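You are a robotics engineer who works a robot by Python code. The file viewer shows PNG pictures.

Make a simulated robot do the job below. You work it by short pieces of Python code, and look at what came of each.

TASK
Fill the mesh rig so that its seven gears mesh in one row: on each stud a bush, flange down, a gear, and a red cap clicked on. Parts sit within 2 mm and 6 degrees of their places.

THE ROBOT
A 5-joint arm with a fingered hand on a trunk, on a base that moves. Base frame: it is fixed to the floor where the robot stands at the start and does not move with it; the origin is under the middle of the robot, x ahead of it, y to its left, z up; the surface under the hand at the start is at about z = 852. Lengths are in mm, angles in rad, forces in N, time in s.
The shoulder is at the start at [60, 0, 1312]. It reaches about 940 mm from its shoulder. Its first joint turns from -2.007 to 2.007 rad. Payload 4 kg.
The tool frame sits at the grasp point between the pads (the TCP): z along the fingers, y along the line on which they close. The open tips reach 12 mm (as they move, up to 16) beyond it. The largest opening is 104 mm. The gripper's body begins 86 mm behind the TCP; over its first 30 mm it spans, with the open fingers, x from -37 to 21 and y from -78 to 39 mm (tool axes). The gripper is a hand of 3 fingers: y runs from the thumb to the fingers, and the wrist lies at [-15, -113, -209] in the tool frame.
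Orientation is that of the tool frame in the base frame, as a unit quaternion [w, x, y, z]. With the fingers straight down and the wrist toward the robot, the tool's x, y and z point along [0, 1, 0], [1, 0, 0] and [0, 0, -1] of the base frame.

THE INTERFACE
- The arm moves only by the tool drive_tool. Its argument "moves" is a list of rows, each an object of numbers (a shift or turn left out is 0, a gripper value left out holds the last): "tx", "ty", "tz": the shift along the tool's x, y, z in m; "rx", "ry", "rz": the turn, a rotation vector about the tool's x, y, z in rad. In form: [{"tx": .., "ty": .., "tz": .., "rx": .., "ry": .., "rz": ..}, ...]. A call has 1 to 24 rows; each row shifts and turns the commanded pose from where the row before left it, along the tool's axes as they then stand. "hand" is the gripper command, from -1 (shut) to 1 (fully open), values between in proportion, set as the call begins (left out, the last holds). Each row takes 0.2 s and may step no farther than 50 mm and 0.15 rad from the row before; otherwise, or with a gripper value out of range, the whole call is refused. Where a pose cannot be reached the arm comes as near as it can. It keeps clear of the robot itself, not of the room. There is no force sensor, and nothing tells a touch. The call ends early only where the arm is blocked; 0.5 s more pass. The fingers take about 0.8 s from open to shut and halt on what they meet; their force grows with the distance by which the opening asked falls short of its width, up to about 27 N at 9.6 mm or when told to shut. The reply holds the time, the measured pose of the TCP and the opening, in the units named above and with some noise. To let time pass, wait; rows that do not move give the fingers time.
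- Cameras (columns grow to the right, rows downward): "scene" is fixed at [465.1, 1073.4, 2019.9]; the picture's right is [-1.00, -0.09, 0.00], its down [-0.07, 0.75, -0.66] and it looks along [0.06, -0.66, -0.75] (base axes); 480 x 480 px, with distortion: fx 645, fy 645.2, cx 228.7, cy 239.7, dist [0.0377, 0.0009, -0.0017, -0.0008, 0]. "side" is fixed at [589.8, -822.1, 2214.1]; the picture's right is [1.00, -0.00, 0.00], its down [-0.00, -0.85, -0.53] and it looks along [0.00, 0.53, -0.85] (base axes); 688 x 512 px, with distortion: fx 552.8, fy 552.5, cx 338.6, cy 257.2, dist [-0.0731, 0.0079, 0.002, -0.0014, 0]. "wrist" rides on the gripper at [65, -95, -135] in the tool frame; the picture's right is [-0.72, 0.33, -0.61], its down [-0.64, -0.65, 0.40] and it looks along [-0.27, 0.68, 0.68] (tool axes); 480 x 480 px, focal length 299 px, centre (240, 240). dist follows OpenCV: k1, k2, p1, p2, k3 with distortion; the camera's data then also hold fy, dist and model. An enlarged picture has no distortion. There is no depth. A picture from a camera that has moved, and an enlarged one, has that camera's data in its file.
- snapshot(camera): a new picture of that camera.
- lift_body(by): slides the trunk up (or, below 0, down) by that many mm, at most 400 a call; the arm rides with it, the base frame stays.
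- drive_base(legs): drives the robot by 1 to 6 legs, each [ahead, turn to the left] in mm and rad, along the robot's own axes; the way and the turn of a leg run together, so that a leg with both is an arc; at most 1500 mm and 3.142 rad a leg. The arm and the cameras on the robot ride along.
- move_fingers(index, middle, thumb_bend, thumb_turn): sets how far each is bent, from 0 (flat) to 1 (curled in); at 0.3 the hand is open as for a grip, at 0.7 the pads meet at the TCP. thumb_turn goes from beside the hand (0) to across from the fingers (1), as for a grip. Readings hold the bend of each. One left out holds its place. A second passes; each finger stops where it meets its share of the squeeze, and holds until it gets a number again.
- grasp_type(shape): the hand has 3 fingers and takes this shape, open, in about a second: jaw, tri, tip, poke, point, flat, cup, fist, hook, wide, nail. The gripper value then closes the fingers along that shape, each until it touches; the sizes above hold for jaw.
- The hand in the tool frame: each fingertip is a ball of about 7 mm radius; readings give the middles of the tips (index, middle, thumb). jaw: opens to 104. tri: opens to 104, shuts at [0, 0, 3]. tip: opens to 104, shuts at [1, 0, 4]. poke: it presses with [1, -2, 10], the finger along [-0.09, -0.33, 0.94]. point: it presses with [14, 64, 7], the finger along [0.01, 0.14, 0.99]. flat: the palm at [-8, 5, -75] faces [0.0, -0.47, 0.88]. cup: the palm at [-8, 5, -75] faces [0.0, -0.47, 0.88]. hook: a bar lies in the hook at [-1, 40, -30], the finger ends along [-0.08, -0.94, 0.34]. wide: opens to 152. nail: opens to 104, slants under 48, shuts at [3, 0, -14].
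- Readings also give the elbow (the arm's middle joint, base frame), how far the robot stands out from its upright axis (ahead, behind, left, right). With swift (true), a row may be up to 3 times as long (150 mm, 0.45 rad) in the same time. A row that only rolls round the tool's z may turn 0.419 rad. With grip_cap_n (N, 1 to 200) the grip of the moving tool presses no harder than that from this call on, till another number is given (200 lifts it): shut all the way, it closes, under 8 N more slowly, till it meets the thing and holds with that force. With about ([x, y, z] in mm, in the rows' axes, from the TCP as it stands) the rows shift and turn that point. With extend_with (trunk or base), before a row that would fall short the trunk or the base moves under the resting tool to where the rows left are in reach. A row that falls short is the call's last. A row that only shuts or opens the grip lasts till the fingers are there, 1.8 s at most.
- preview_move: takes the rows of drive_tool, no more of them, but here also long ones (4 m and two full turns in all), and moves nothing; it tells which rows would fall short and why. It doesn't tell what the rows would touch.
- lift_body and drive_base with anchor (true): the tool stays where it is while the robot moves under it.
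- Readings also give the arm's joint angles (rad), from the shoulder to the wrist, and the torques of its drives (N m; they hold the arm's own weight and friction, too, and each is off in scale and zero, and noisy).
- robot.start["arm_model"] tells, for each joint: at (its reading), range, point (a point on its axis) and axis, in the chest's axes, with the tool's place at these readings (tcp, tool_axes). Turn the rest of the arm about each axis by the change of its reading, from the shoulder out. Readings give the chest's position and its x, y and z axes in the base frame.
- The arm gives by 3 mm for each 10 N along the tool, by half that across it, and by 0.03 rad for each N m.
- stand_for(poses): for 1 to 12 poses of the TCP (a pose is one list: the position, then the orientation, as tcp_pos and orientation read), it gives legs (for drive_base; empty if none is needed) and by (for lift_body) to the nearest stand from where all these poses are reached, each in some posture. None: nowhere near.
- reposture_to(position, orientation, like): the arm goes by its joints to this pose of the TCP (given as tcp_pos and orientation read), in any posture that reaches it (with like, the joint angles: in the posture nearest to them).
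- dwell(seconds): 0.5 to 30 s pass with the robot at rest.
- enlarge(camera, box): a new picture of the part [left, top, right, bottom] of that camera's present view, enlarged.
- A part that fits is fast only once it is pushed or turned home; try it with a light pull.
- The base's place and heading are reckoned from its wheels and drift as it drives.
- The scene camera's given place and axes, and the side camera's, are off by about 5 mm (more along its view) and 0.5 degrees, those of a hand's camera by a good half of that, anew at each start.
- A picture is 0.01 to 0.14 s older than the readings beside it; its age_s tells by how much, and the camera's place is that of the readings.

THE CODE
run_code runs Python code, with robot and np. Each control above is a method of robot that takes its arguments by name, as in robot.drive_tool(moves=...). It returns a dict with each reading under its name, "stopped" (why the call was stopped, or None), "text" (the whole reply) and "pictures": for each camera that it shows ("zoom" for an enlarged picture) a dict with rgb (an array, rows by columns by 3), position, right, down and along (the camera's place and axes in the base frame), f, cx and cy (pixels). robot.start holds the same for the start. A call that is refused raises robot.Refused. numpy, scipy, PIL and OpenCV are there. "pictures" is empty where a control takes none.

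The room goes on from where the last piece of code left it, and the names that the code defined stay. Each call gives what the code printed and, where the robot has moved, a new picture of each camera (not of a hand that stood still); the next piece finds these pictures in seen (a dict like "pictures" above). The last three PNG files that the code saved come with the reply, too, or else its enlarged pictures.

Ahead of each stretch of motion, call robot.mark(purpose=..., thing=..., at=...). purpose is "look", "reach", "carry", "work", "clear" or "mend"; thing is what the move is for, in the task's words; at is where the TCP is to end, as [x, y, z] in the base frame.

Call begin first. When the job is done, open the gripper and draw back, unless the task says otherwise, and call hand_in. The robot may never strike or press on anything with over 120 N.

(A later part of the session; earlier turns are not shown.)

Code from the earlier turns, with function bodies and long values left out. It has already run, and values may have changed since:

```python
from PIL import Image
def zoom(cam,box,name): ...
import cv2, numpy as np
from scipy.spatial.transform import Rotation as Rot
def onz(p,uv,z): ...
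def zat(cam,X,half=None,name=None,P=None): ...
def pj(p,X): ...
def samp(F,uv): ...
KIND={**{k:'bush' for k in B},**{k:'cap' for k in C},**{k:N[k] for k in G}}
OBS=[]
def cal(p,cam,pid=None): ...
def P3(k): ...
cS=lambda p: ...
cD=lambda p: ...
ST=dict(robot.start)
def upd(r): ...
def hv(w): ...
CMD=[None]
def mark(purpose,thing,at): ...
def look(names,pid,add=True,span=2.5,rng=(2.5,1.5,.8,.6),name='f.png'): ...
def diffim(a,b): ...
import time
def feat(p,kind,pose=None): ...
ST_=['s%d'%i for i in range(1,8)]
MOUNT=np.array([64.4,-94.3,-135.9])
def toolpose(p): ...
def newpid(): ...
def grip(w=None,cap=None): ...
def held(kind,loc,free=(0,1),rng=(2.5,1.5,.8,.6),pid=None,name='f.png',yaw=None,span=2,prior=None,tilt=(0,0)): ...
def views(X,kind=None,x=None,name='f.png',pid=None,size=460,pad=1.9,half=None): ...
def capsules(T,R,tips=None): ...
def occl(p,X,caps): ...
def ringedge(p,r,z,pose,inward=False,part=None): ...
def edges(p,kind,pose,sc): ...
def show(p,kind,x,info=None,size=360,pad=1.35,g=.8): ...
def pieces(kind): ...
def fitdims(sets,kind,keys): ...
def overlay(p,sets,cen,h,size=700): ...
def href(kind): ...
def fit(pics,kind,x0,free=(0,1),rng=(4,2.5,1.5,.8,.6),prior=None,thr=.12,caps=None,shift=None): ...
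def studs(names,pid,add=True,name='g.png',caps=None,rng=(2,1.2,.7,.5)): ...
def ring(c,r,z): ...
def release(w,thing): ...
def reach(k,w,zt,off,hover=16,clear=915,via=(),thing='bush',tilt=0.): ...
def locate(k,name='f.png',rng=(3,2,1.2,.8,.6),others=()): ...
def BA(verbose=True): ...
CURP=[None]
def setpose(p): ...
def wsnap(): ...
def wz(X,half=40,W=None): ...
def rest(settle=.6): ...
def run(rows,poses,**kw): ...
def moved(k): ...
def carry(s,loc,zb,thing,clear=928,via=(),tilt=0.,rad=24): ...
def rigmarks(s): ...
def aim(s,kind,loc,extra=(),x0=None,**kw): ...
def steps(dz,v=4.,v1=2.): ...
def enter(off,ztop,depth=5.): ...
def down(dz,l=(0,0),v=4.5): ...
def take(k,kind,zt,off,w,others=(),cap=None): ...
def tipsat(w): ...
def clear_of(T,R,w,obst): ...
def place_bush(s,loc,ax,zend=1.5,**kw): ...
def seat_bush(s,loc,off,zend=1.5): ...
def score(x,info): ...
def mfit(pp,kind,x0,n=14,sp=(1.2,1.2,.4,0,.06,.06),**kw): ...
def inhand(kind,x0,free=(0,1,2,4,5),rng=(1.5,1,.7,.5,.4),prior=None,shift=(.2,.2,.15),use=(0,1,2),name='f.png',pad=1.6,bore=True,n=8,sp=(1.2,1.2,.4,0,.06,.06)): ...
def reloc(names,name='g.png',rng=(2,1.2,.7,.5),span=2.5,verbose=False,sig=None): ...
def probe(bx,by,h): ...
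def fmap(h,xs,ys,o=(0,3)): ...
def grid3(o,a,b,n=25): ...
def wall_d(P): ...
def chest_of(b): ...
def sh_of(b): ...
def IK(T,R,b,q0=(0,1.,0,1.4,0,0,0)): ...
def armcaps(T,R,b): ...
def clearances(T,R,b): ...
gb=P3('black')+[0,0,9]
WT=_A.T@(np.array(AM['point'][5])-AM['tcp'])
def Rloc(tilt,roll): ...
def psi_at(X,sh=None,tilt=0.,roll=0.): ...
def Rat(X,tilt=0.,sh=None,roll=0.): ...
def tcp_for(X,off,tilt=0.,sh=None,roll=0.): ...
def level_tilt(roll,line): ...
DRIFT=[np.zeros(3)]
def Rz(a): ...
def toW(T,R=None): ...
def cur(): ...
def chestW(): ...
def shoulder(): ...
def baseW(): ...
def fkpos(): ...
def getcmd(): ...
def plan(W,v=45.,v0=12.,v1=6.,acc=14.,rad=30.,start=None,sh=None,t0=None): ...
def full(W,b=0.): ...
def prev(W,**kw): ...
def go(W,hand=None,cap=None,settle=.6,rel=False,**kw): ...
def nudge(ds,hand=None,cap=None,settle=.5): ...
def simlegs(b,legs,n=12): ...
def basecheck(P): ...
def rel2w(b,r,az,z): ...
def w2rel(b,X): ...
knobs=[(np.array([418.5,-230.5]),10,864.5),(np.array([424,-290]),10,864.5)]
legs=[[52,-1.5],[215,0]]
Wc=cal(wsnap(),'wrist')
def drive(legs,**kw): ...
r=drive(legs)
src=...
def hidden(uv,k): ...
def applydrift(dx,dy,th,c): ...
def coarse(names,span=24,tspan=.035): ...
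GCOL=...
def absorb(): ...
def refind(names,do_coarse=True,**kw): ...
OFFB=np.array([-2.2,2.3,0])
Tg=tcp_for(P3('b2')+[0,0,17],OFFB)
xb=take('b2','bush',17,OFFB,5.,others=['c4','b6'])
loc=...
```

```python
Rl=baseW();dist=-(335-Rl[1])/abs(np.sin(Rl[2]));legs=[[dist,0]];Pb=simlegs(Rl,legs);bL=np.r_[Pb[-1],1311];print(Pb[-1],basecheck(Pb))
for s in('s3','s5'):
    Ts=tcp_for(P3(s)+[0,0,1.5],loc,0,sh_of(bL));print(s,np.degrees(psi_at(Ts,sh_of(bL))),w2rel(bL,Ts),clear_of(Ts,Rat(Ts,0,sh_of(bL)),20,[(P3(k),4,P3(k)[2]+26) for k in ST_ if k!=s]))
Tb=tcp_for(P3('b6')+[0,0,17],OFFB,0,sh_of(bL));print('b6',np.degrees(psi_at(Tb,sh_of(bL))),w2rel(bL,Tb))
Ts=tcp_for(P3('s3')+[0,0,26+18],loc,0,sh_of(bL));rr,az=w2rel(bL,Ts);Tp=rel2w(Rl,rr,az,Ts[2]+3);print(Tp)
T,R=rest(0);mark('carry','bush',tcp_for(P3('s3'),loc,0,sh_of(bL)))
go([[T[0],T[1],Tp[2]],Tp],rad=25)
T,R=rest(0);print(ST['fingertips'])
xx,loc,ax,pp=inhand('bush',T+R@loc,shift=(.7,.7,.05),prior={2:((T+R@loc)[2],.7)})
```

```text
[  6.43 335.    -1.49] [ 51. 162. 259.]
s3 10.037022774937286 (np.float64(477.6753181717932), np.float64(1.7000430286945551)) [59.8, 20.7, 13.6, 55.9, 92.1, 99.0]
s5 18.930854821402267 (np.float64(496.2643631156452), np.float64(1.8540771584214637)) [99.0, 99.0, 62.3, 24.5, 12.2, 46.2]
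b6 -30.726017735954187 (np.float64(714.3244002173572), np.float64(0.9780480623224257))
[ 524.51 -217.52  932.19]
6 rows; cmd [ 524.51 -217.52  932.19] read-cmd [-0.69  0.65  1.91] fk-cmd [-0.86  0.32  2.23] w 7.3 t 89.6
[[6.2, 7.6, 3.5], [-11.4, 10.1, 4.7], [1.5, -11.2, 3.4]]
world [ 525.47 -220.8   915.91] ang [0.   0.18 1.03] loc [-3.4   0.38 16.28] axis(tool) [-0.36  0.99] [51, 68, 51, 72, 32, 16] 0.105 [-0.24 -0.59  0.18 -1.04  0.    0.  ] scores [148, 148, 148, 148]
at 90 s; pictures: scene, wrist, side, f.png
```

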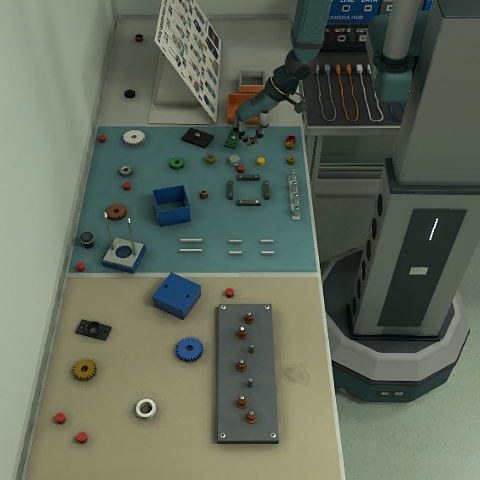

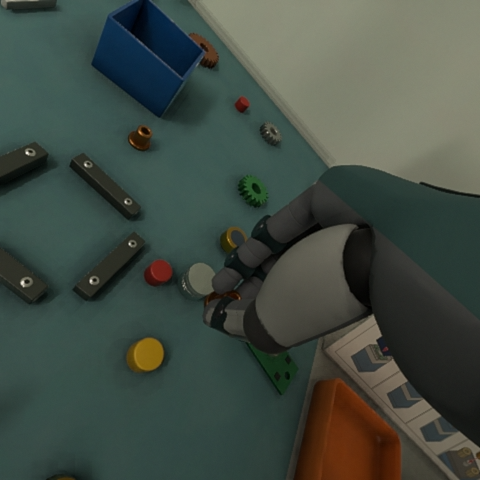

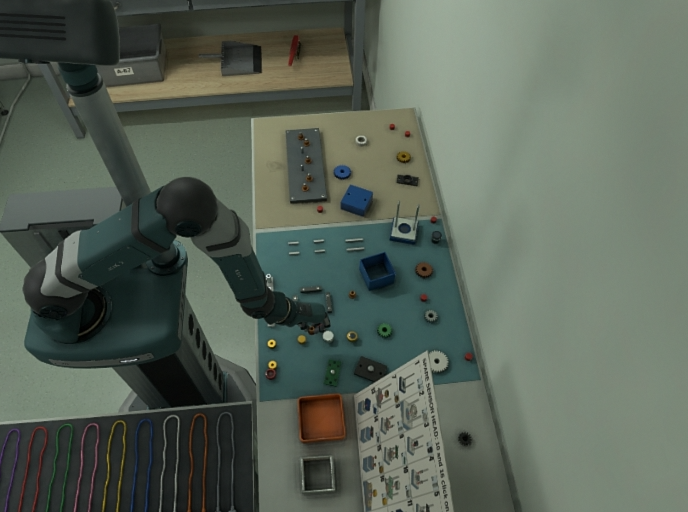

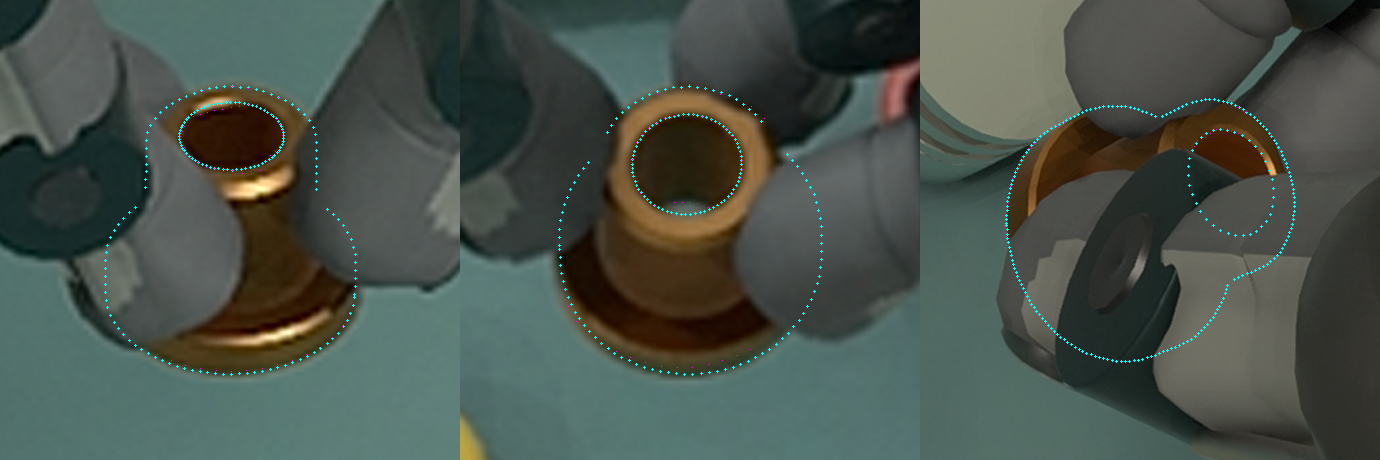

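```python
r=drive(legs);print(ST['fingertips'])
o=refind(ST_+['c5','blue','c6','c7','yellow'])
T,R=rest(0)
xx,loc,ax,pp=inhand('bush',T+R@loc,prior={2:((T+R@loc)[2],.7)});print(xx[:3]-P3('s3'))
```

```text
stopped None t 92.8 base [   4.33  343.03   -1.48 1312.4 ] wanted [  6.33 335.1   -1.49] odo [5.0, 340.4, -1.469] cmd [475.17 388.59 934.17] cmd-rode [-0.54 -0.81  1.72] fk-cmd [0.65 0.33 0.15]
[[5.8, 8.0, 3.7], [-11.4, 10.1, 4.7], [0.1, -10.7, 2.7]]
coarse [ 6.34  0.   -9.    0.  ] 10
s1 [ 1.  -0.9]; s3 [ 0.6 -0.7] BAD; s4 [ 0.7 -0.5]; s5 [ 0.5 -0.4]; s6 [ 0.5 -0.2]; s7 [ 0.3 -0.1]; c5 [ 1.  -0.6]; c6 [1.9 1.2]; c7 [1.6 1.2]; yellow [2.  0.6]
true-cmd [-0.27  0.51 -0.62] [ 0.03 -0.06  0.17] fk-cmd [0.65 0.33 0.15]
drift [-1.98 -4.44] -0.51 base [   3.94  335.92   -1.48 1312.4 ]
s1 [ 0.4 -0.4]; s3 [ 0.3 -0.2] BAD; s4 [ 0.5 -0. ]; s5 [0.5 0.2]; s6 [0.5 0.3]; s7 [0.4 0.4]; c5 [ 0.3 -0.3]; c6 [2.1 0.6]; c7 [1.9 0.8]; yellow [1.9 0.1]
true-cmd [-0.03 -0.01 -0.54] [ 0.04 -0.04  0.  ] fk-cmd [0.66 0.33 0.15]
world [475.97 376.56 916.92] ang [ 0.   -0.55  2.33] loc [-3.68  0.42 16.7 ] axis(tool) [0.12 2.4 ] [59, 68, 48, 72, 49, 14] 0.078 [ 0.07  0.    0.11  0.01 -0.02  0.01] scores [177, 177, 177, 177]
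[-3.92  5.68 48.61]
at 93 s; pictures: scene, wrist, side, g.png, f.png
```

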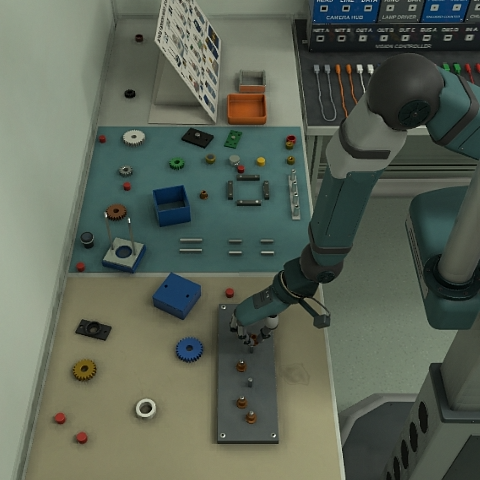

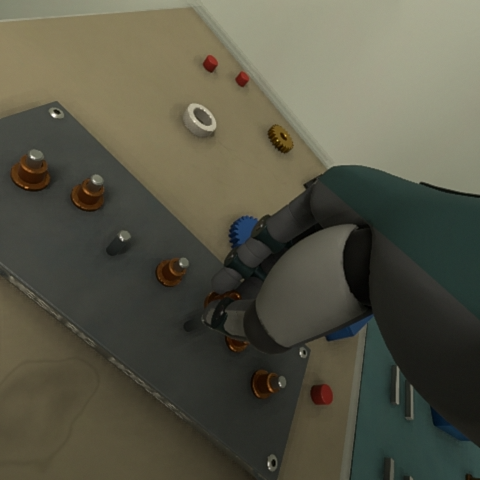

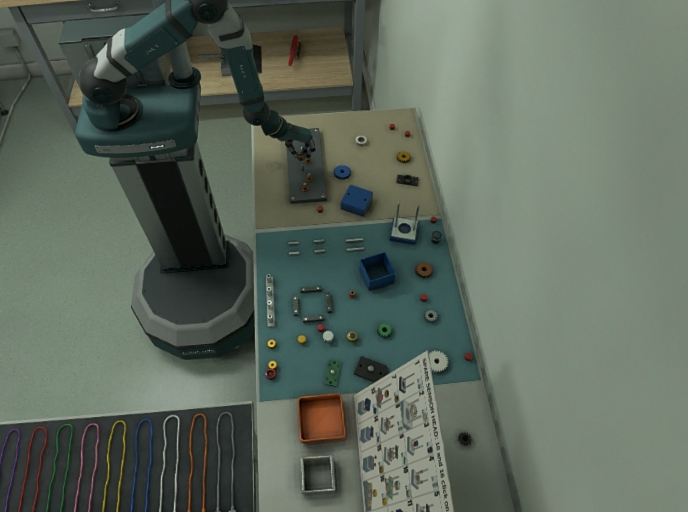

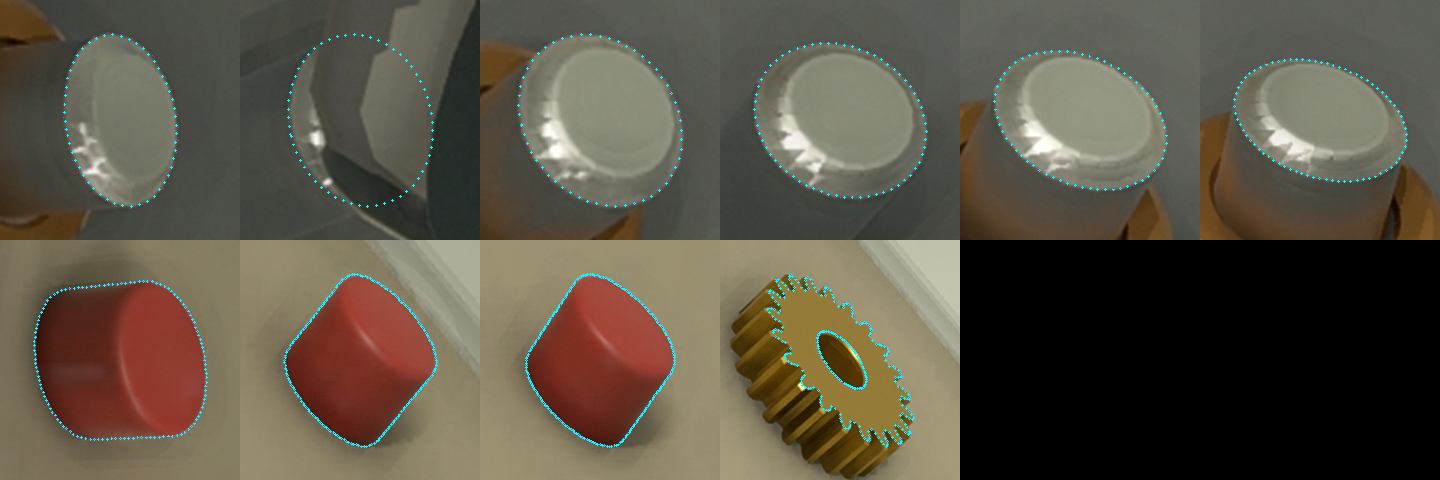

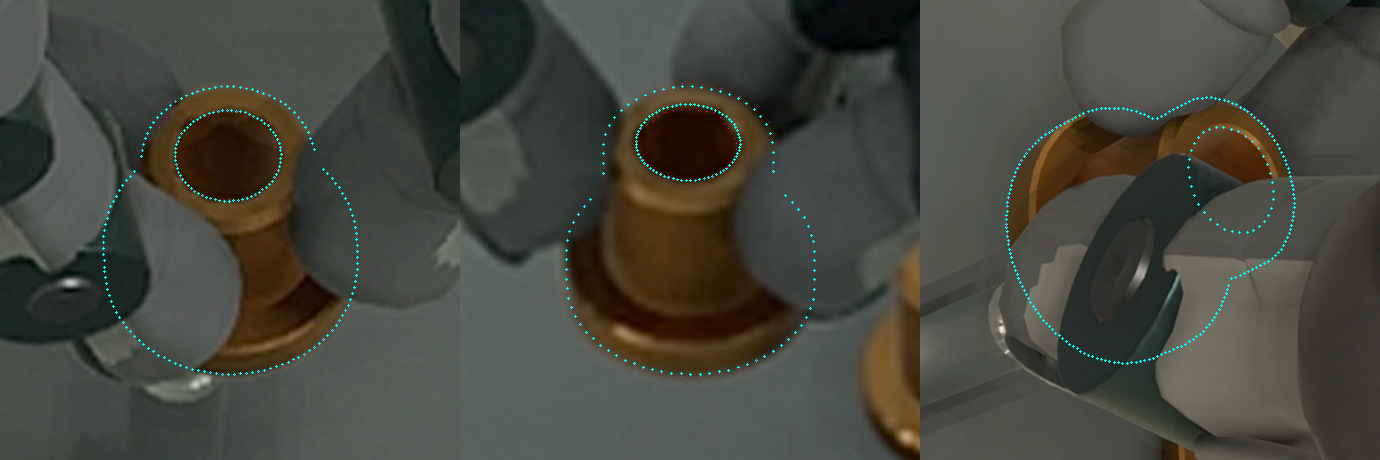

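```python
tl=np.radians(1.8);Ts=tcp_for(P3('s3')+[0,0,26+3.5],loc,tl)
go([np.r_[Ts+[0,0,7],tl],np.r_[Ts,tl]],v=10,v0=6,v1=3,rad=6)
xx,loc,off=aim('s3','bush',loc,name='t.png',n=3)
ok=np.hypot(*off[:2])<2.5 and off[2]>26.5 and seat_bush('s3',loc,off)
print(ok)
```

```text
3 rows; cmd [478.32 374.35 914.5 ] read-cmd [ 1.37 -0.04 -0.5 ] fk-cmd [ 0.53 -0.25 -1.11] w 7.3 t 94.4
s1 [0.5 0.1]; s4 [0.6 0.9]; s5 [0.5 1.1]; s6 [0.6 1.2]; s7 [0.5 1.3]
true-cmd [ 0.03 -0.73 -0.69] [ 0.04  0.02 -0.02] fk-cmd [ 0.53 -0.25 -1.11]
world [480.34 370.   896.85] ang [ 0.   -0.41 -0.08] loc [-3.92  0.81 17.  ] axis(tool) [0.44 1.75] [51, 69, 49, 72, 47, 15] 0.074 [ 0.11 -0.06  0.11  0.05 -0.04 -0.04] scores [179, 179, 179]
OFF [ 0.26 -0.99 28.58]
6 rows; cmd [478.06 375.34 906.42] fk-cmd [ 0.37  0.76 -0.29] w 7.4 torq [-0.73, -17.15, -0.24, -0.79] t 96.0
s1 [ 1.1 -0.3]; s4 [0.6 0.2]; s5 [0.3 0.2]; s6 [0.1 0.3]; s7 [-0.1  0.2]
true-cmd [-0.35 -0.19 -0.34] [0.02 0.12 0.17] fk-cmd [ 0.37  0.76 -0.29]
world [480.1  371.17 889.14] ang [ 0.   -1.55 -1.1 ] loc [-4.38  1.12 16.97] axis(tool) [1.84 0.97] [48, 69, 48, 72, 45, 12] 0.072 [ 0.1  -0.05  0.11  0.02 -0.03 -0.02] scores [159, 157, 157, 157]
OFF [-0.02  0.19 20.87]
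5 rows; cmd [478.31 374.99 887.04] fk-cmd [ 0.91  0.31 -1.  ] w 7.3 torq [-0.22, -18.22, -0.61, -0.93] t 97.4
True
at 97 s; pictures: scene, wrist, side, t.png, g.png, f.png
```

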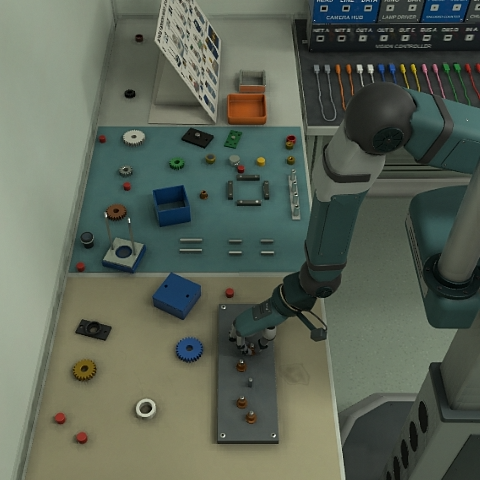

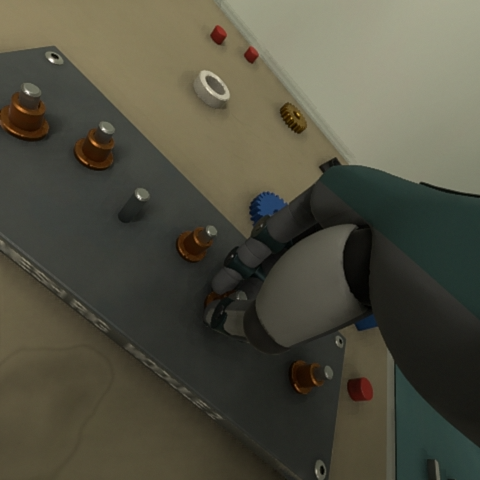

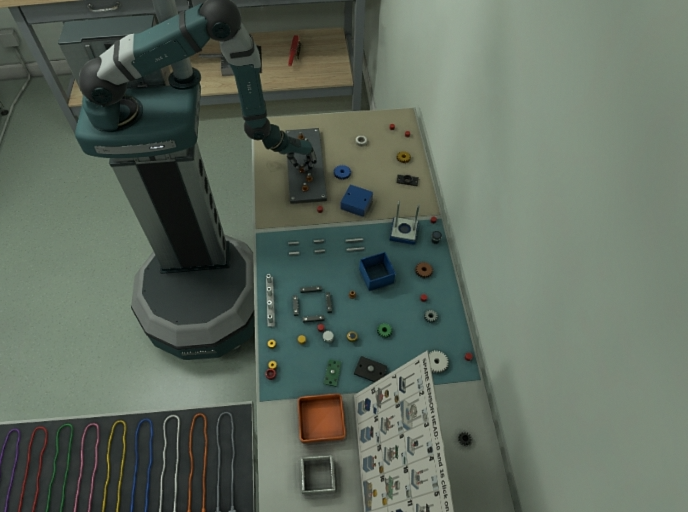

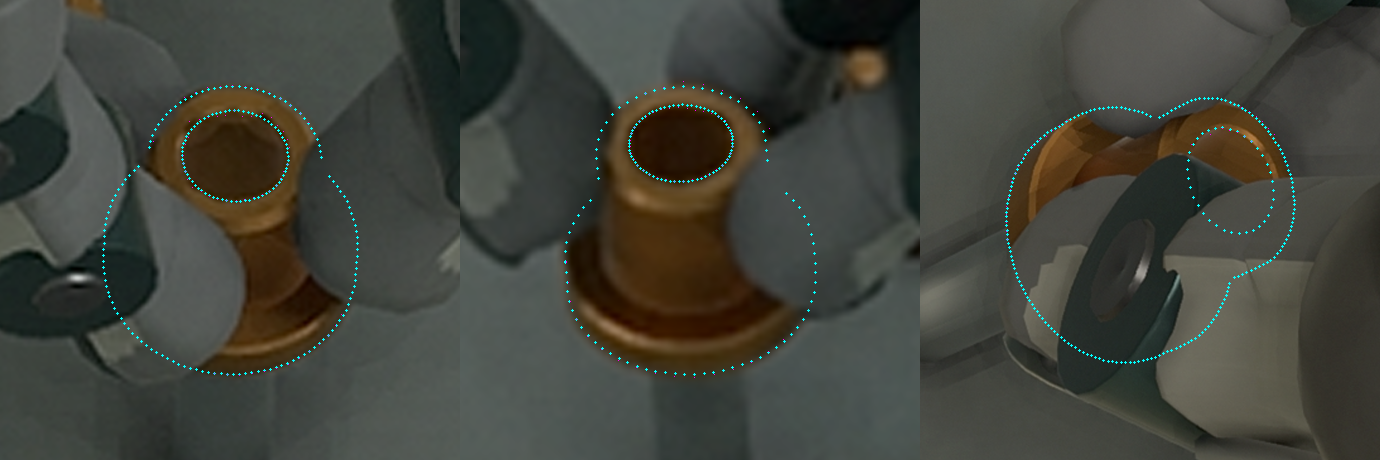

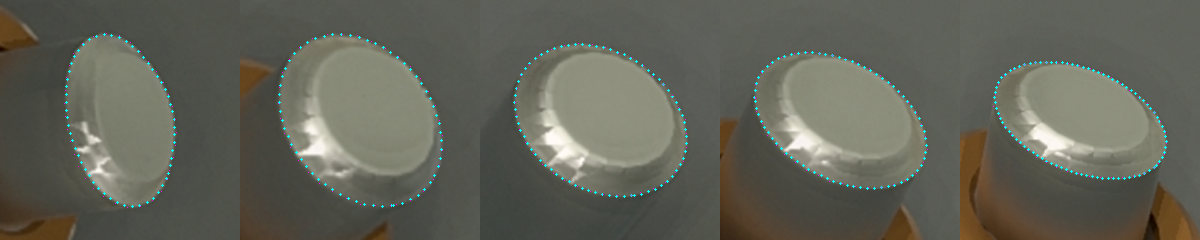

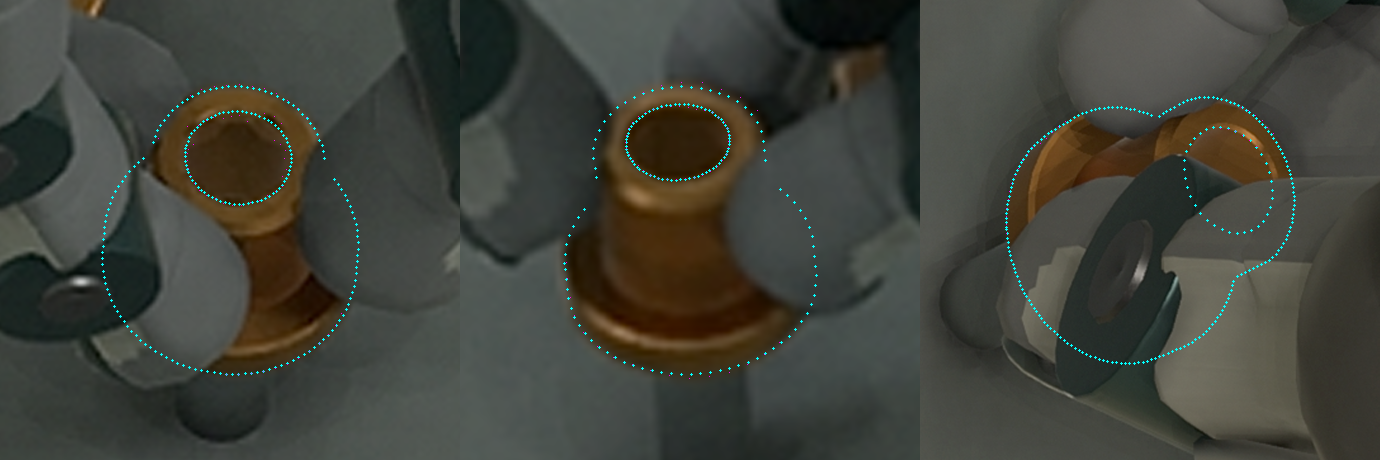

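```python
OFFB=np.array([-1.4,2.0,0])
release(20,'bush')
reach('b6',20,17,OFFB,clear=926)
xb=take('b6','bush',17,OFFB,5.,others=['c4','c2','grey'])
if xb is not None: xx,loc,ax,pp=inhand('bush',xb,prior={2:(xb[2]+.3,.3)},n=4)
```

```text
grip w 21.2 [0.63, 0.63, 0.62, 1.0] [[7.0, 17.1, 3.1], [-12.7, 17.0, 4.2], [-0.1, -18.4, 3.7]] t 98.4 None
16 rows; cmd [632.7  -77.48 885.19] read-cmd [-1.72 -1.67 -1.99] fk-cmd [-1.12 -0.72 -0.63] w 21.4 t 102.1
b6 [1.6 1.4]; c4 [1.7 2.2]; c2 [3.1 0.6]; grey [ 3.5 -0.1]
true-cmd [-1.23 -1.03 -0.02] [ 0.19 -0.22 -0.01] fk-cmd [-1.12 -0.72 -0.63]
3 rows; cmd [633.83 -76.83 869.08] read-cmd [-1.52  0.27  0.12] fk-cmd [-0.85  1.2  -0.58] w 21.4 t 103.0
grip w 10.0 [0.68, 0.68, 0.67, 1.0] [[5.8, 12.1, 3.0], [-12.0, 9.4, 2.7], [-0.8, -9.2, 2.1]] t 104.5 None
c4 [1.8 1.8]; c2 [2.2 0.7]; grey [2.4 0.4]
true-cmd [-1.24 -0.64  0.23] [ 0.13 -0.17  0.07] fk-cmd [-1.61 -0.19 -0.6 ]
world [635.27 -80.49 852.57] ang [ 0.    2.49 -0.48] loc [-1.18  3.88 16.74] axis(tool) [-2.55  0.73] [54, 60, 25, 55, 75, 35] 0.087 [ 0.08 -0.15 -0.21  0.1  -0.08 -0.17] scores [152, 152, 152, 152]
at 105 s; pictures: scene, wrist, side, g.png, f.png
```

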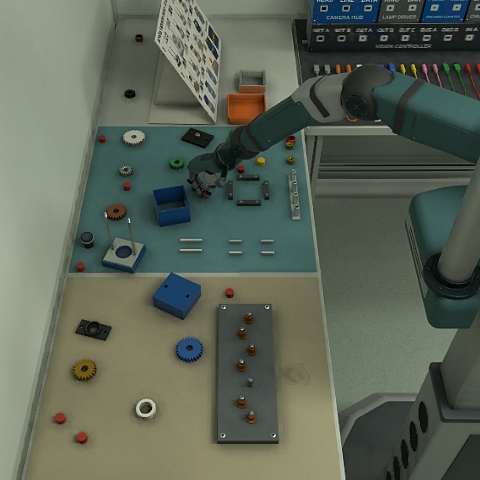

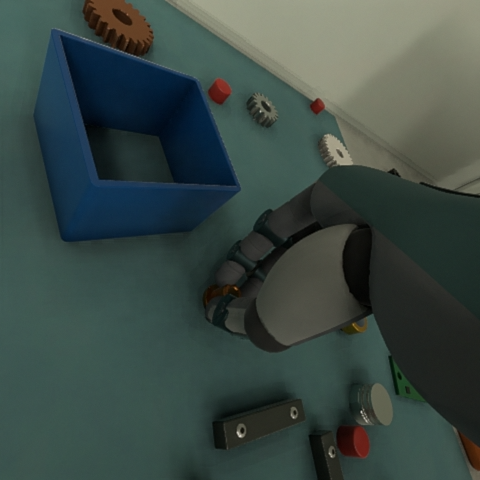

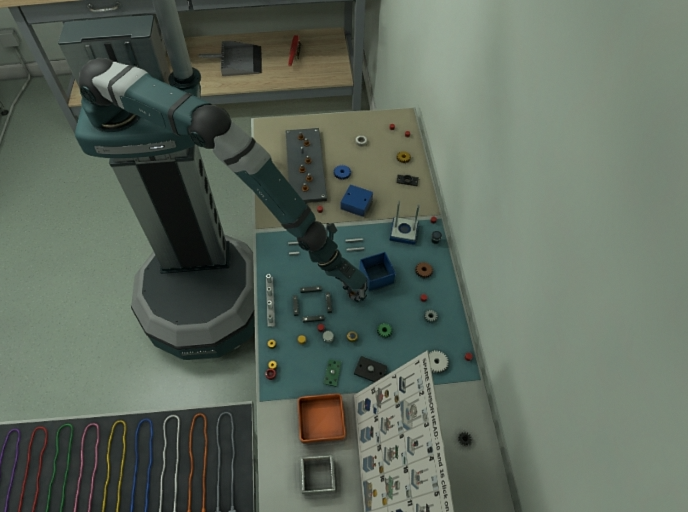

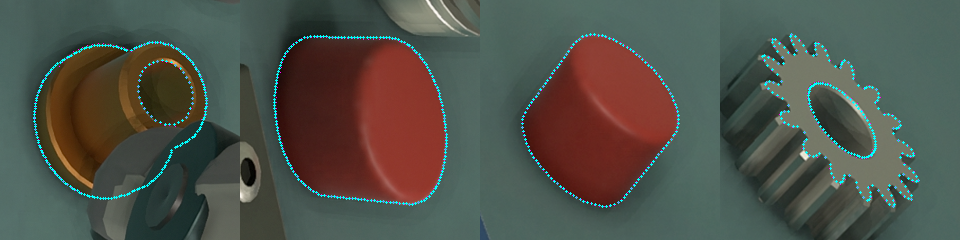

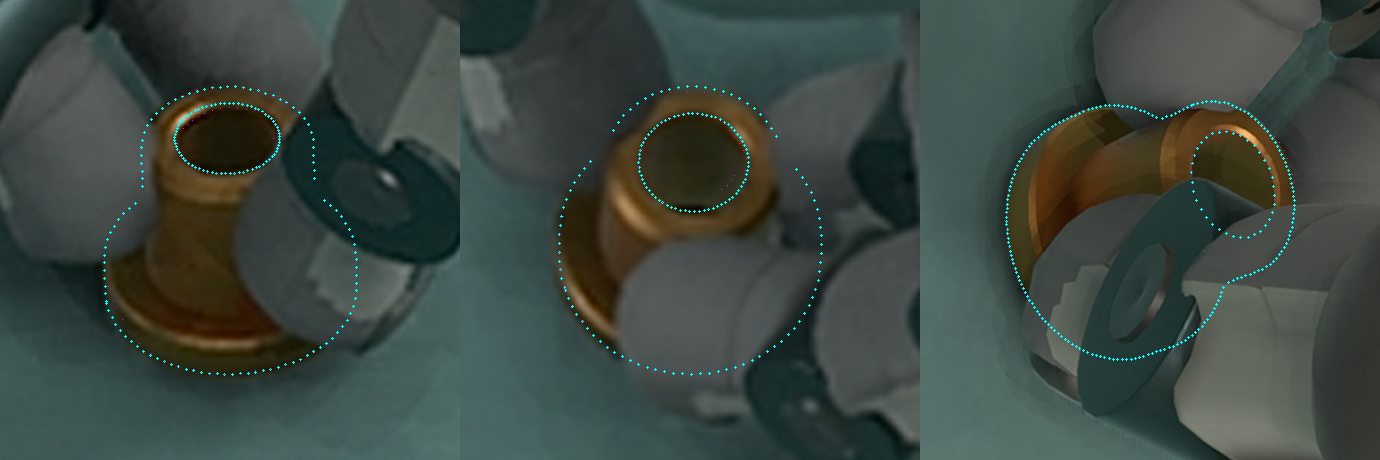

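```python
ok,loc,off=place_bush('s5',loc,ax,clear=934);print(ok)
```

```text
17 rows; cmd [473.57 448.35 914.31] read-cmd [ 0.69  1.31 -1.11] fk-cmd [ 0.52  1.28 -0.92] w 9.3 t 108.4
s2 [ 0.2 -1.9]; s3 [ 0.1 -1.8]; s6 [-0.5 -1.3]; s7 [-0.6 -1.4]
true-cmd [ 0.41  1.17 -0.23] [-0.11  0.19  0.06] fk-cmd [ 0.52  1.28 -0.92]
world [477.33 450.19 897.15] ang [0.   2.76 1.71] loc [-0.49  3.17 16.97] axis(tool) [-2.98  1.42] [60, 62, 43, 64, 79, 43] 0.076 [ 0.16  0.01  0.23 -0.   -0.02  0.02] scores [214, 214, 214, 214]
OFF [-0.31  1.72 28.97]
6 rows; cmd [473.88 446.64 905.84] fk-cmd [ 0.46  1.44 -0.8 ] w 8.4 torq [-0.24, -17.85, -1.34, -0.77] t 110.0
s2 [ 0.3 -1.2]; s3 [ 0.4 -1.1]; s6 [ 0.2 -0.6]; s7 [ 0.2 -0.5]
true-cmd [ 0.13  0.53 -0.44] [-0.02  0.06 -0.03] fk-cmd [ 0.46  1.44 -0.8 ]
world [477.59 448.58 888.38] ang [0.   4.7  1.17] loc [ 0.18  3.66 17.06] axis(tool) [-4.76  0.21] [57, 60, 40, 64, 75, 37] 0.086 [ 0.09 -0.05  0.19 -0.03 -0.05  0.02] scores [199, 199, 199, 199]
OFF [ 0.01  0.14 20.16]
5 rows; cmd [474.03 447.03 887.18] fk-cmd [-0.11  1.08 -0.47] w 7.9 torq [1.43, -18.44, -0.83, -0.65] t 111.5
True
at 111 s; pictures: scene, wrist, side, t.png, g.png, f.png
```

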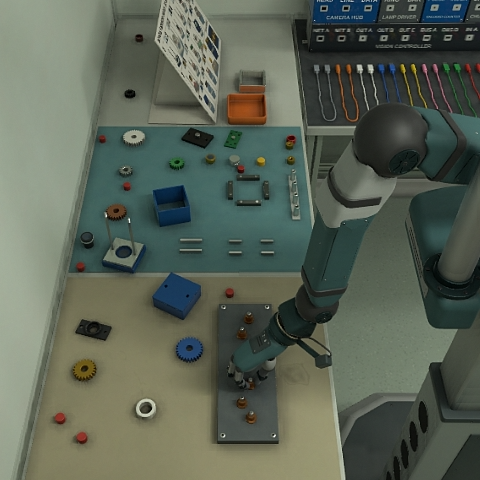

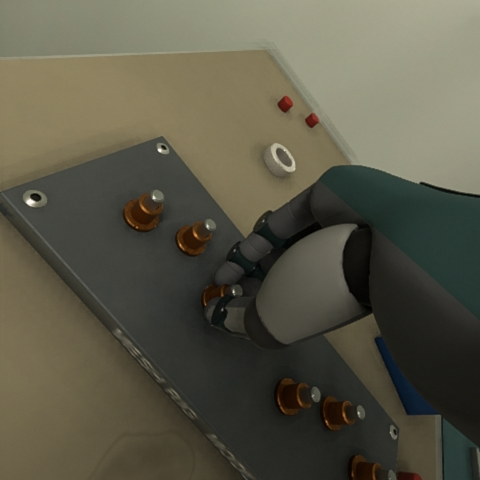

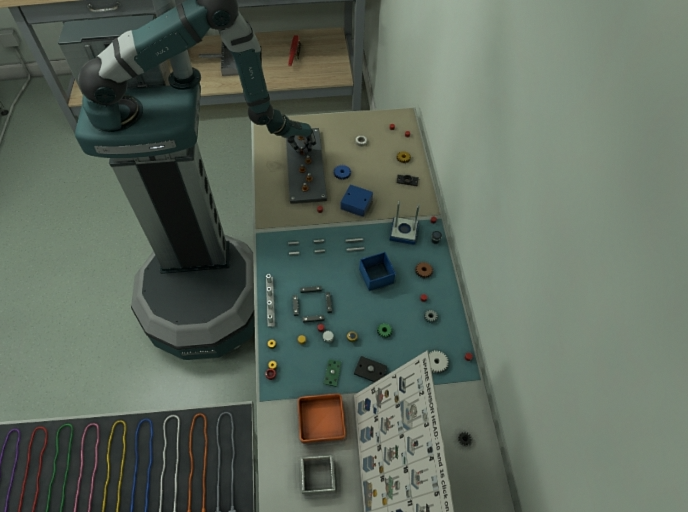

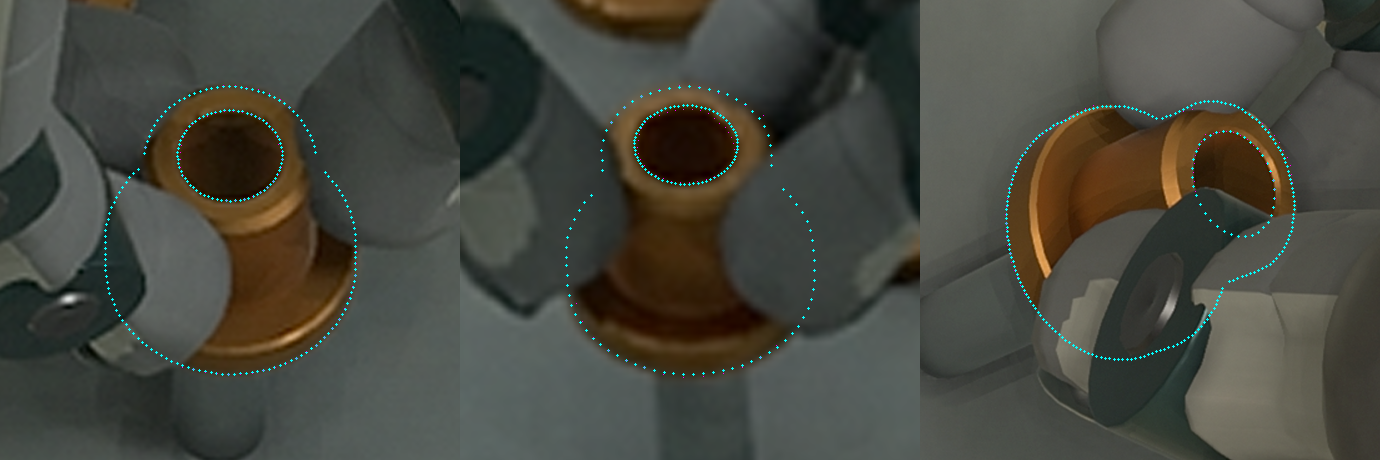

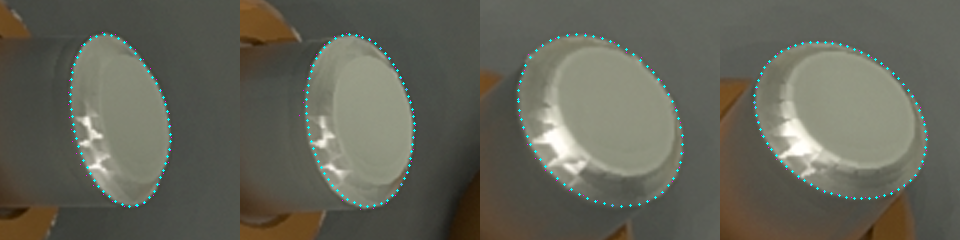

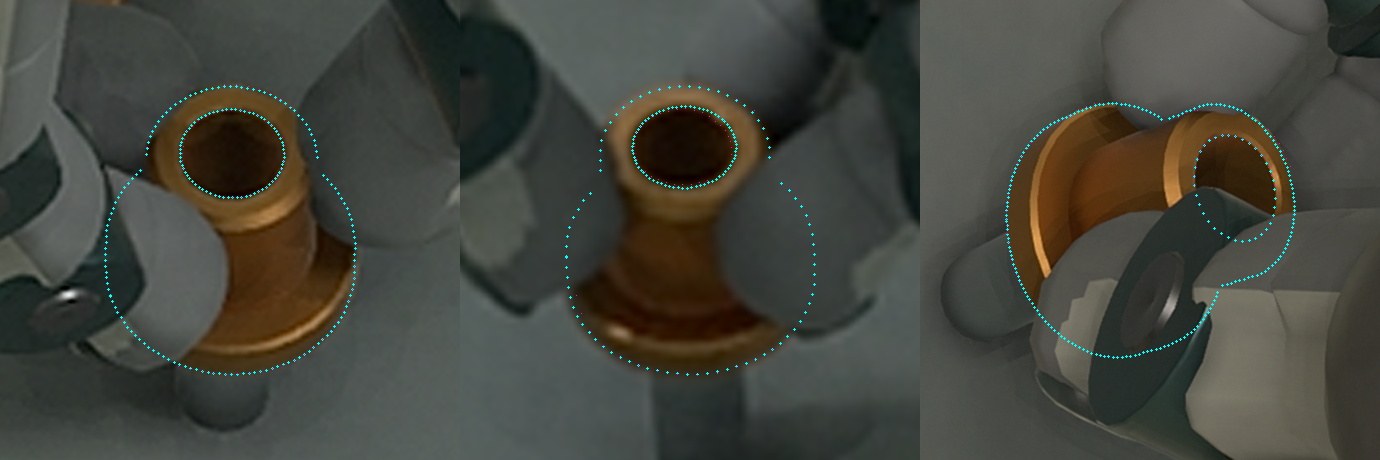

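```python
pk=cD(zoom('side',[60,50,240,184],'k1.png'));b=baseW();c,A=chestW();print(b)
im=pk['rgb'].copy()
for z,col in((-100,(255,255,0)),(-150,(0,255,255)),(-200,(255,0,255)),(-250,(255,0,0))):
    X=np.array([[150,-150,z],[178,-40,z],[178,40,z],[150,150,z]])@A.T+c;cv2.polylines(im,[np.round(pj(pk,X)).astype('int32')],False,col,1)
X=np.array([[-48,-150,850-c[2]],[-48,150,850-c[2]]])@A.T+c;print(pj(pk,X))
Image.fromarray(im).resize((1376,1024),Image.BICUBIC).save('k1.png')
```

```text
[   3.83  334.62   -1.48 1311.6 ]
[[205.68 475.76]
 [544.8  452.53]]
at 111 s; pictures: k1.png
```

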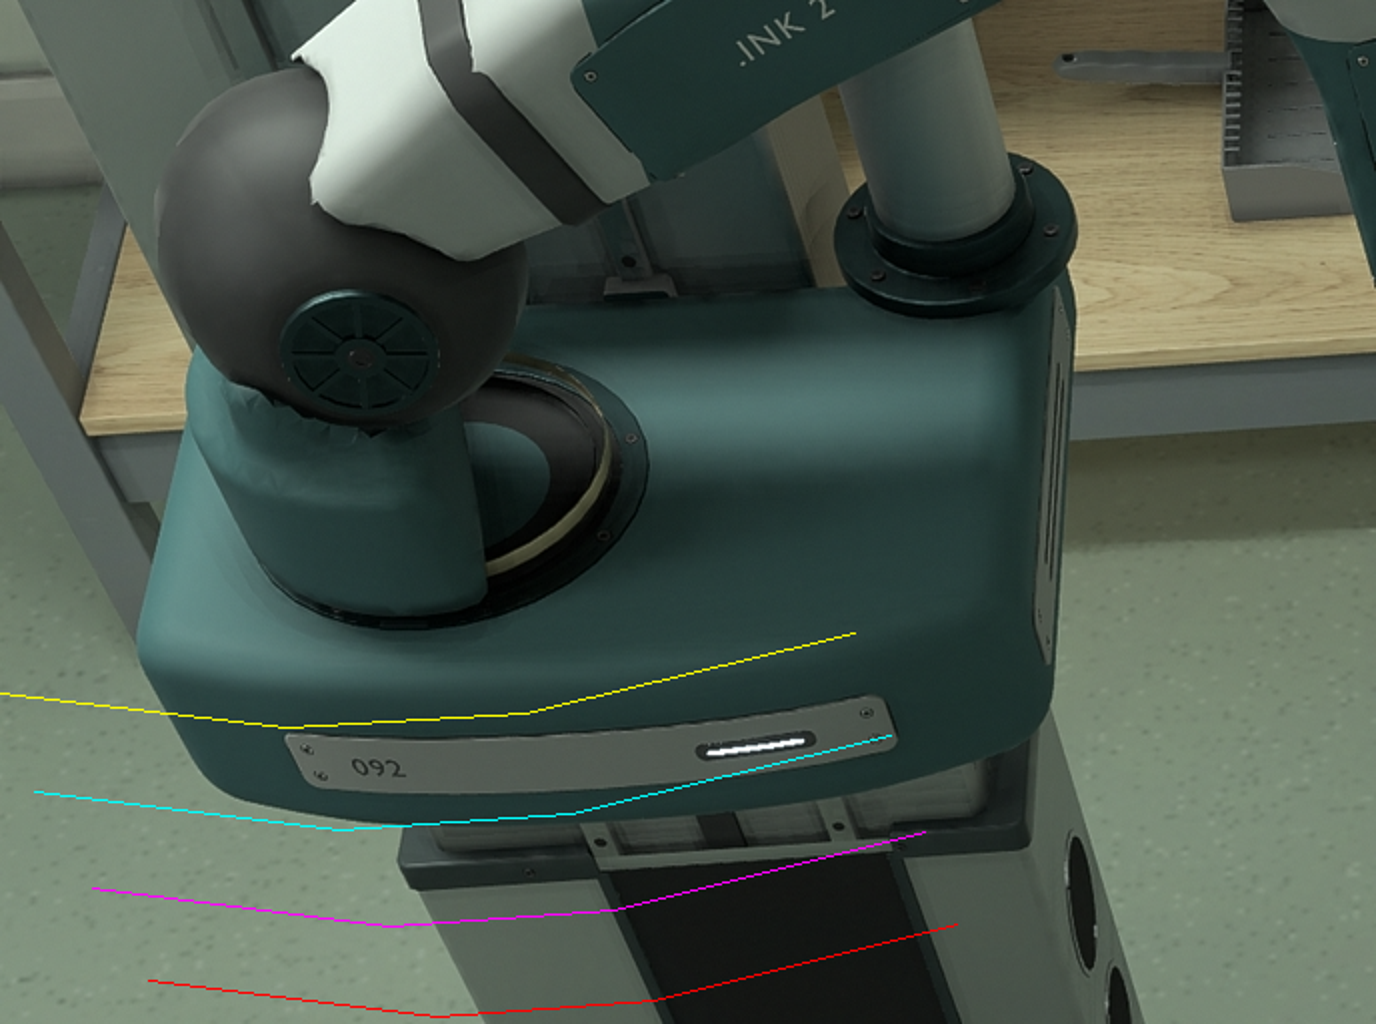

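```python
b=baseW();legs=[[185*1.575,1.575],[125,0]];Pb=simlegs(b,legs);print(Pb[-1],basecheck(Pb))
bK=np.r_[Pb[-1],1171];shK=sh_of(bK);line=np.array([3.,42,1.]);offK=np.array([1.5,0,3.5])
for ro in (-48,-52,-56):
    ro=np.radians(ro);tl=level_tilt(ro,line);T=tcp_for(gb,offK,tl,shK,ro);R=Rat(T,tl,shK,ro)
    print(np.degrees([ro,tl,np.arcsin(R[2,0])]),(T+R@MOUNT),clearances(T,R,bK))
ro=np.radians(-53);tl=level_tilt(ro,line);TK=tcp_for(gb,offK,tl,shK,ro)
u=(TK-shK)[:2];u/=np.linalg.norm(u);print(u,w2rel(bK,TK))
for back,up,side in [(330,130,0),(220,60,30),(160,35,30),(110,32,25),(60,32,12),(20,30,4),(0,25,0),(0,0,0)]:
    X=TK+np.r_[-u*back+side*np.array([-u[1],u[0]]),up];f=1 if back<250 else 0;R=Rat(X,tl*f,shK,ro*f);print(back,X,'cam',X+R@MOUNT,'wrist',X+R@WT,clearances(X,R,bK))
```

```text
[330.24 179.48   0.1 ] [106.  55. 422.]
[-48.    15.77 -36.28] [ 839.52 -325.18  928.06] card fore 15  wall knuckle 46  q [ 0.99  1.47  0.6   0.15 -0.84] err 0.0
[-52.    18.51 -40.5 ] [ 833.61 -323.37  917.7 ] card fore 22  wall knuckle 47  q [ 0.99  1.44  0.69  0.04 -0.91] err 0.0
[-56.    21.57 -45.03] [ 827.83 -322.09  906.25] card thumb 24  wall knuckle 48  q [ 0.99  1.42  0.77 -0.06 -0.98] err 0.0
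[ 0.61 -0.79] (np.float64(837.2413411101652), np.float64(-1.0105002278761974))
330 [ 699.47 -216.66  992.62] cam [ 696.35 -102.51 1128.52] wrist [ 620.61 -133.63 1201.85] card pip 101  wall knuckle 239  q [ 1.04  0.38  2.16 -0.04  0.  ] err 0.0
220 [ 790.38 -285.48  922.62] cam [ 712.97 -134.56  974.95] wrist [ 685.56 -141.39 1081.18] card thumb 91  wall knuckle 143  q [ 0.93  0.77  1.96 -0.56 -0.93] err 0.0
160 [ 827.   -333.01  897.62] cam [ 750.65 -181.54  949.95] wrist [ 723.2  -188.18 1056.18] card neck 81  wall knuckle 110  q [ 0.94  0.92  1.7  -0.47 -0.93] err 0.0
110 [ 853.56 -375.66  894.62] cam [ 779.   -223.31  946.95] wrist [ 751.47 -229.62 1053.18] card thumb 53  wall knuckle 87  q [ 0.95  1.02  1.48 -0.34 -0.93] err 0.0
60 [ 873.78 -423.21  894.62] cam [ 802.38 -269.35  946.95] wrist [ 774.72 -275.09 1053.18] card thumb 18  wall knuckle 70  q [ 0.97  1.14  1.22 -0.2  -0.93] err 0.0
20 [ 891.85 -459.77  892.62] cam [ 822.27 -305.09  944.95] wrist [ 794.55 -310.51 1051.18] card neck 21  wall knuckle 55  q [ 0.98  1.27  0.95 -0.06 -0.93] err 0.0
0 [ 900.89 -478.06  887.62] cam [ 832.15 -322.99  939.95] wrist [ 804.4  -328.26 1046.18] card fore 15  wall knuckle 47  q [ 0.99  1.37  0.77  0.03 -0.93] err 0.0
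0 [ 900.89 -478.06  862.62] cam [ 832.15 -322.99  914.95] wrist [ 804.4  -328.26 1021.18] card fore 23  wall knuckle 47  q [ 0.99  1.43  0.71  0.02 -0.93] err 0.0
at 111 s; pictures: none, as the robot has not moved
```

```python
legs=[[176*1.575,1.575],[145,0]];Pb=simlegs(b,legs);print(Pb[-1],basecheck(Pb));bK=np.r_[Pb[-1],1171]
release(20,'bush')
T,R=rest(0);r0,a0=w2rel(b,T);aE=np.radians(-52);rE=480
Wp=[[T[0],T[1],935,0,0]]+[rel2w(b,r0+(rE-r0)*s,a0+(aE-a0)*s,945+15*s) for s in np.linspace(0,1,9)[1:]]
print(np.array([rel2w(np.r_[p,0],rE,aE,960) for p in Pb[::4]]).round(),rel2w(bK,rE,aE,960))
mark('reach','black gear',gb)
go(Wp,rad=60)
r=upd(robot.lift_body(by=-140.,anchor=True));CURP[0]=None;getcmd();print(r['stopped'],baseW(),CMD[0][0],fkpos(),ST['time_s'])
ps=cS(zat('scene',P3('s4')+[0,0,10],half=62));Image.fromarray(ps['rgb']).resize((900,900),Image.BICUBIC).save('f.png')
```

```text
[340.32 189.54   0.1 ] [ 95.  44. 431.]
grip w 21.5 [0.62, 0.63, 0.62, 1.0] [[5.9, 19.1, 3.9], [-10.9, 17.2, 2.8], [-0.1, -16.7, 3.4]] t 112.4 None
[[-283. -119.  960.]
 [  15. -287.  960.]
 [ 356. -283.  960.]
 [ 598. -166.  960.]
 [ 646. -161.  960.]
 [ 694. -156.  960.]] [ 730.44 -152.91  960.  ]
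33 rows; cmd [-340.26  -54.06  960.  ] read-cmd [-0.66  0.52 -1.8 ] fk-cmd [ 0.53  0.26 -1.88] w 21.3 t 119.9
None [   3.03  334.93   -1.48 1172.7 ] [-339.63  -54.75  958.88] [-340.72  -53.41  959.56] 122.5
at 122 s; pictures: scene, wrist, side, f.png
```

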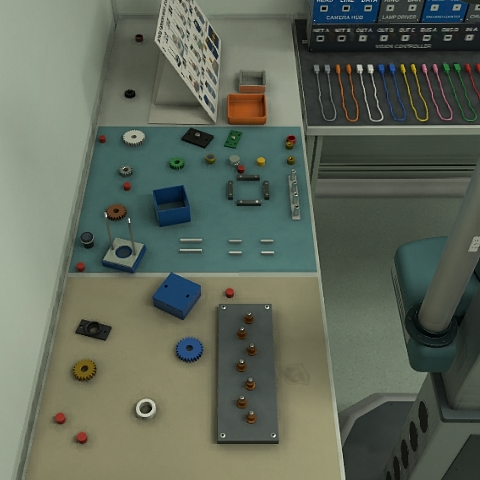

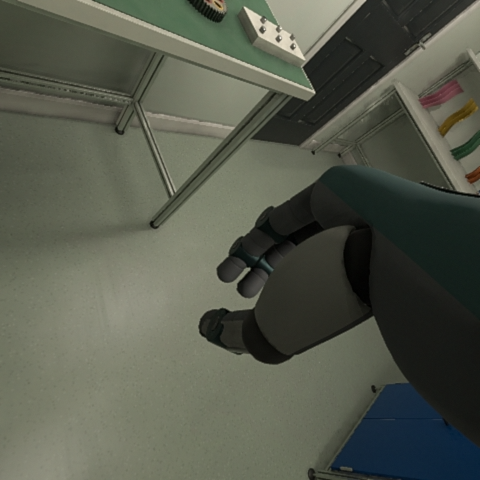

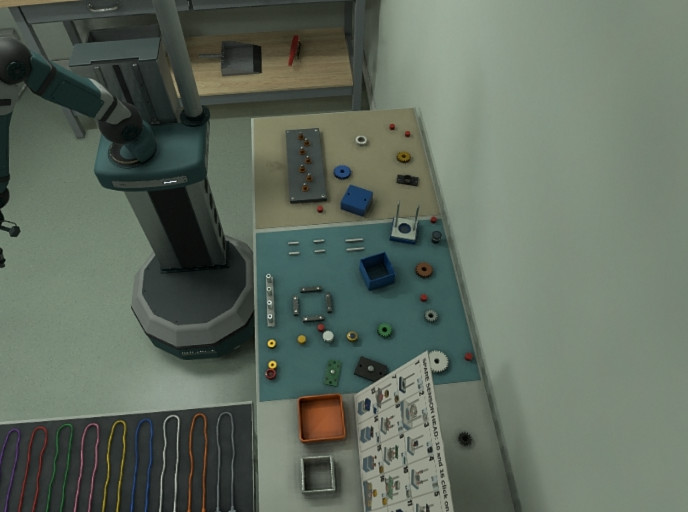

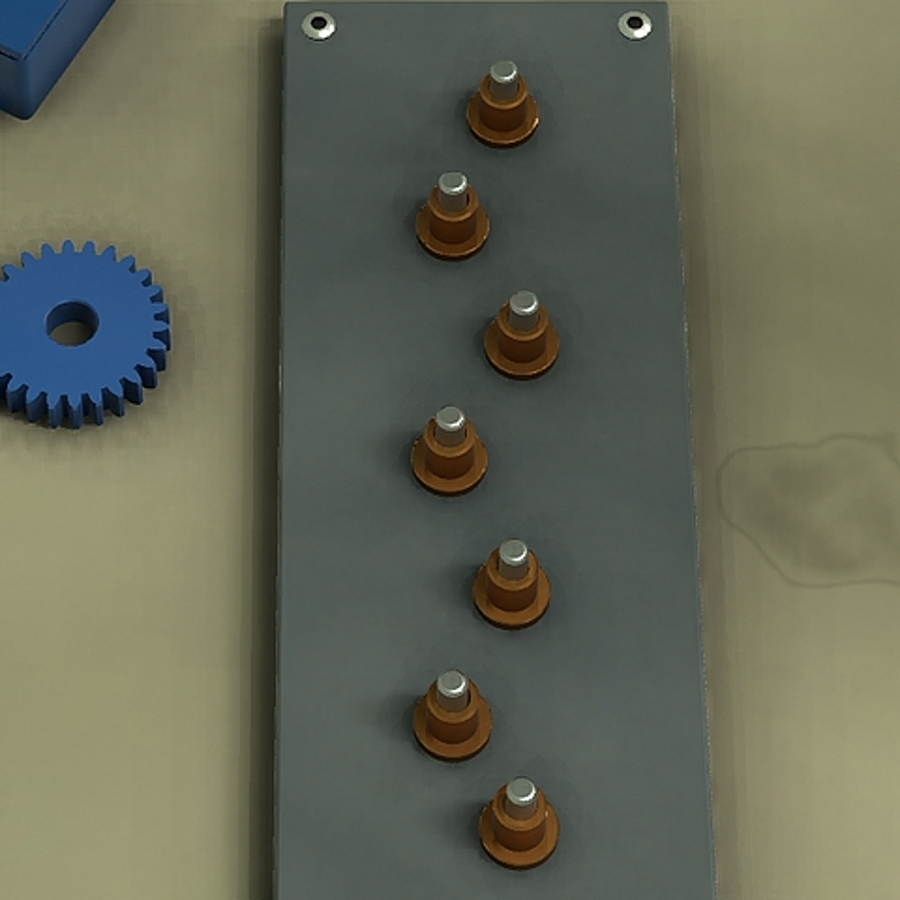

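```python
Image.fromarray(robot.enlarge(camera='wrist',box=[170,0,320,150])['pictures']['zoom']['rgb']).save('t.png')
r=drive(legs)
o=refind(['c1','c2','white','grey','green','brown','c4']);print(basecheck(baseW()[None,:3]))
```

```text
stopped None t 128.1 base [ 358.49  170.37    0.07 1172.6 ] wanted [339.51 189.81   0.1 ] odo [363.8, 178.6, 0.086] cmd [ 742.14 -179.32  958.89] cmd-rode [-0.02 -0.33 -0.04] fk-cmd [-0.95 -1.2  -0.36]
coarse [ 1.54 -7.   -3.    0.02] 4
c1 [ 0.1 -0.1]; white [ 0.7 -1.7]; grey [-1.7 -2.2]; green [ 1.3 -2.2] BAD
true-cmd [0.18 4.1  1.12] [0.09 0.21 0.95] fk-cmd [-0.92 -1.22 -0.36]
drift [-9.39 -5.89] -0.31 base [ 350.47  170.16    0.08 1172.6 ]
c1 [-1.2  0.7]; white [-0.8  0.6]; grey [-1.   0.1]; green [-0.5 -0.2]
true-cmd [0.3  0.26 0.33] [-0.08  0.08  0.1 ] fk-cmd [-0.94 -1.21 -0.36]
[115.  34. 412.]
at 128 s; pictures: scene, wrist, side, t.png, g.png
```

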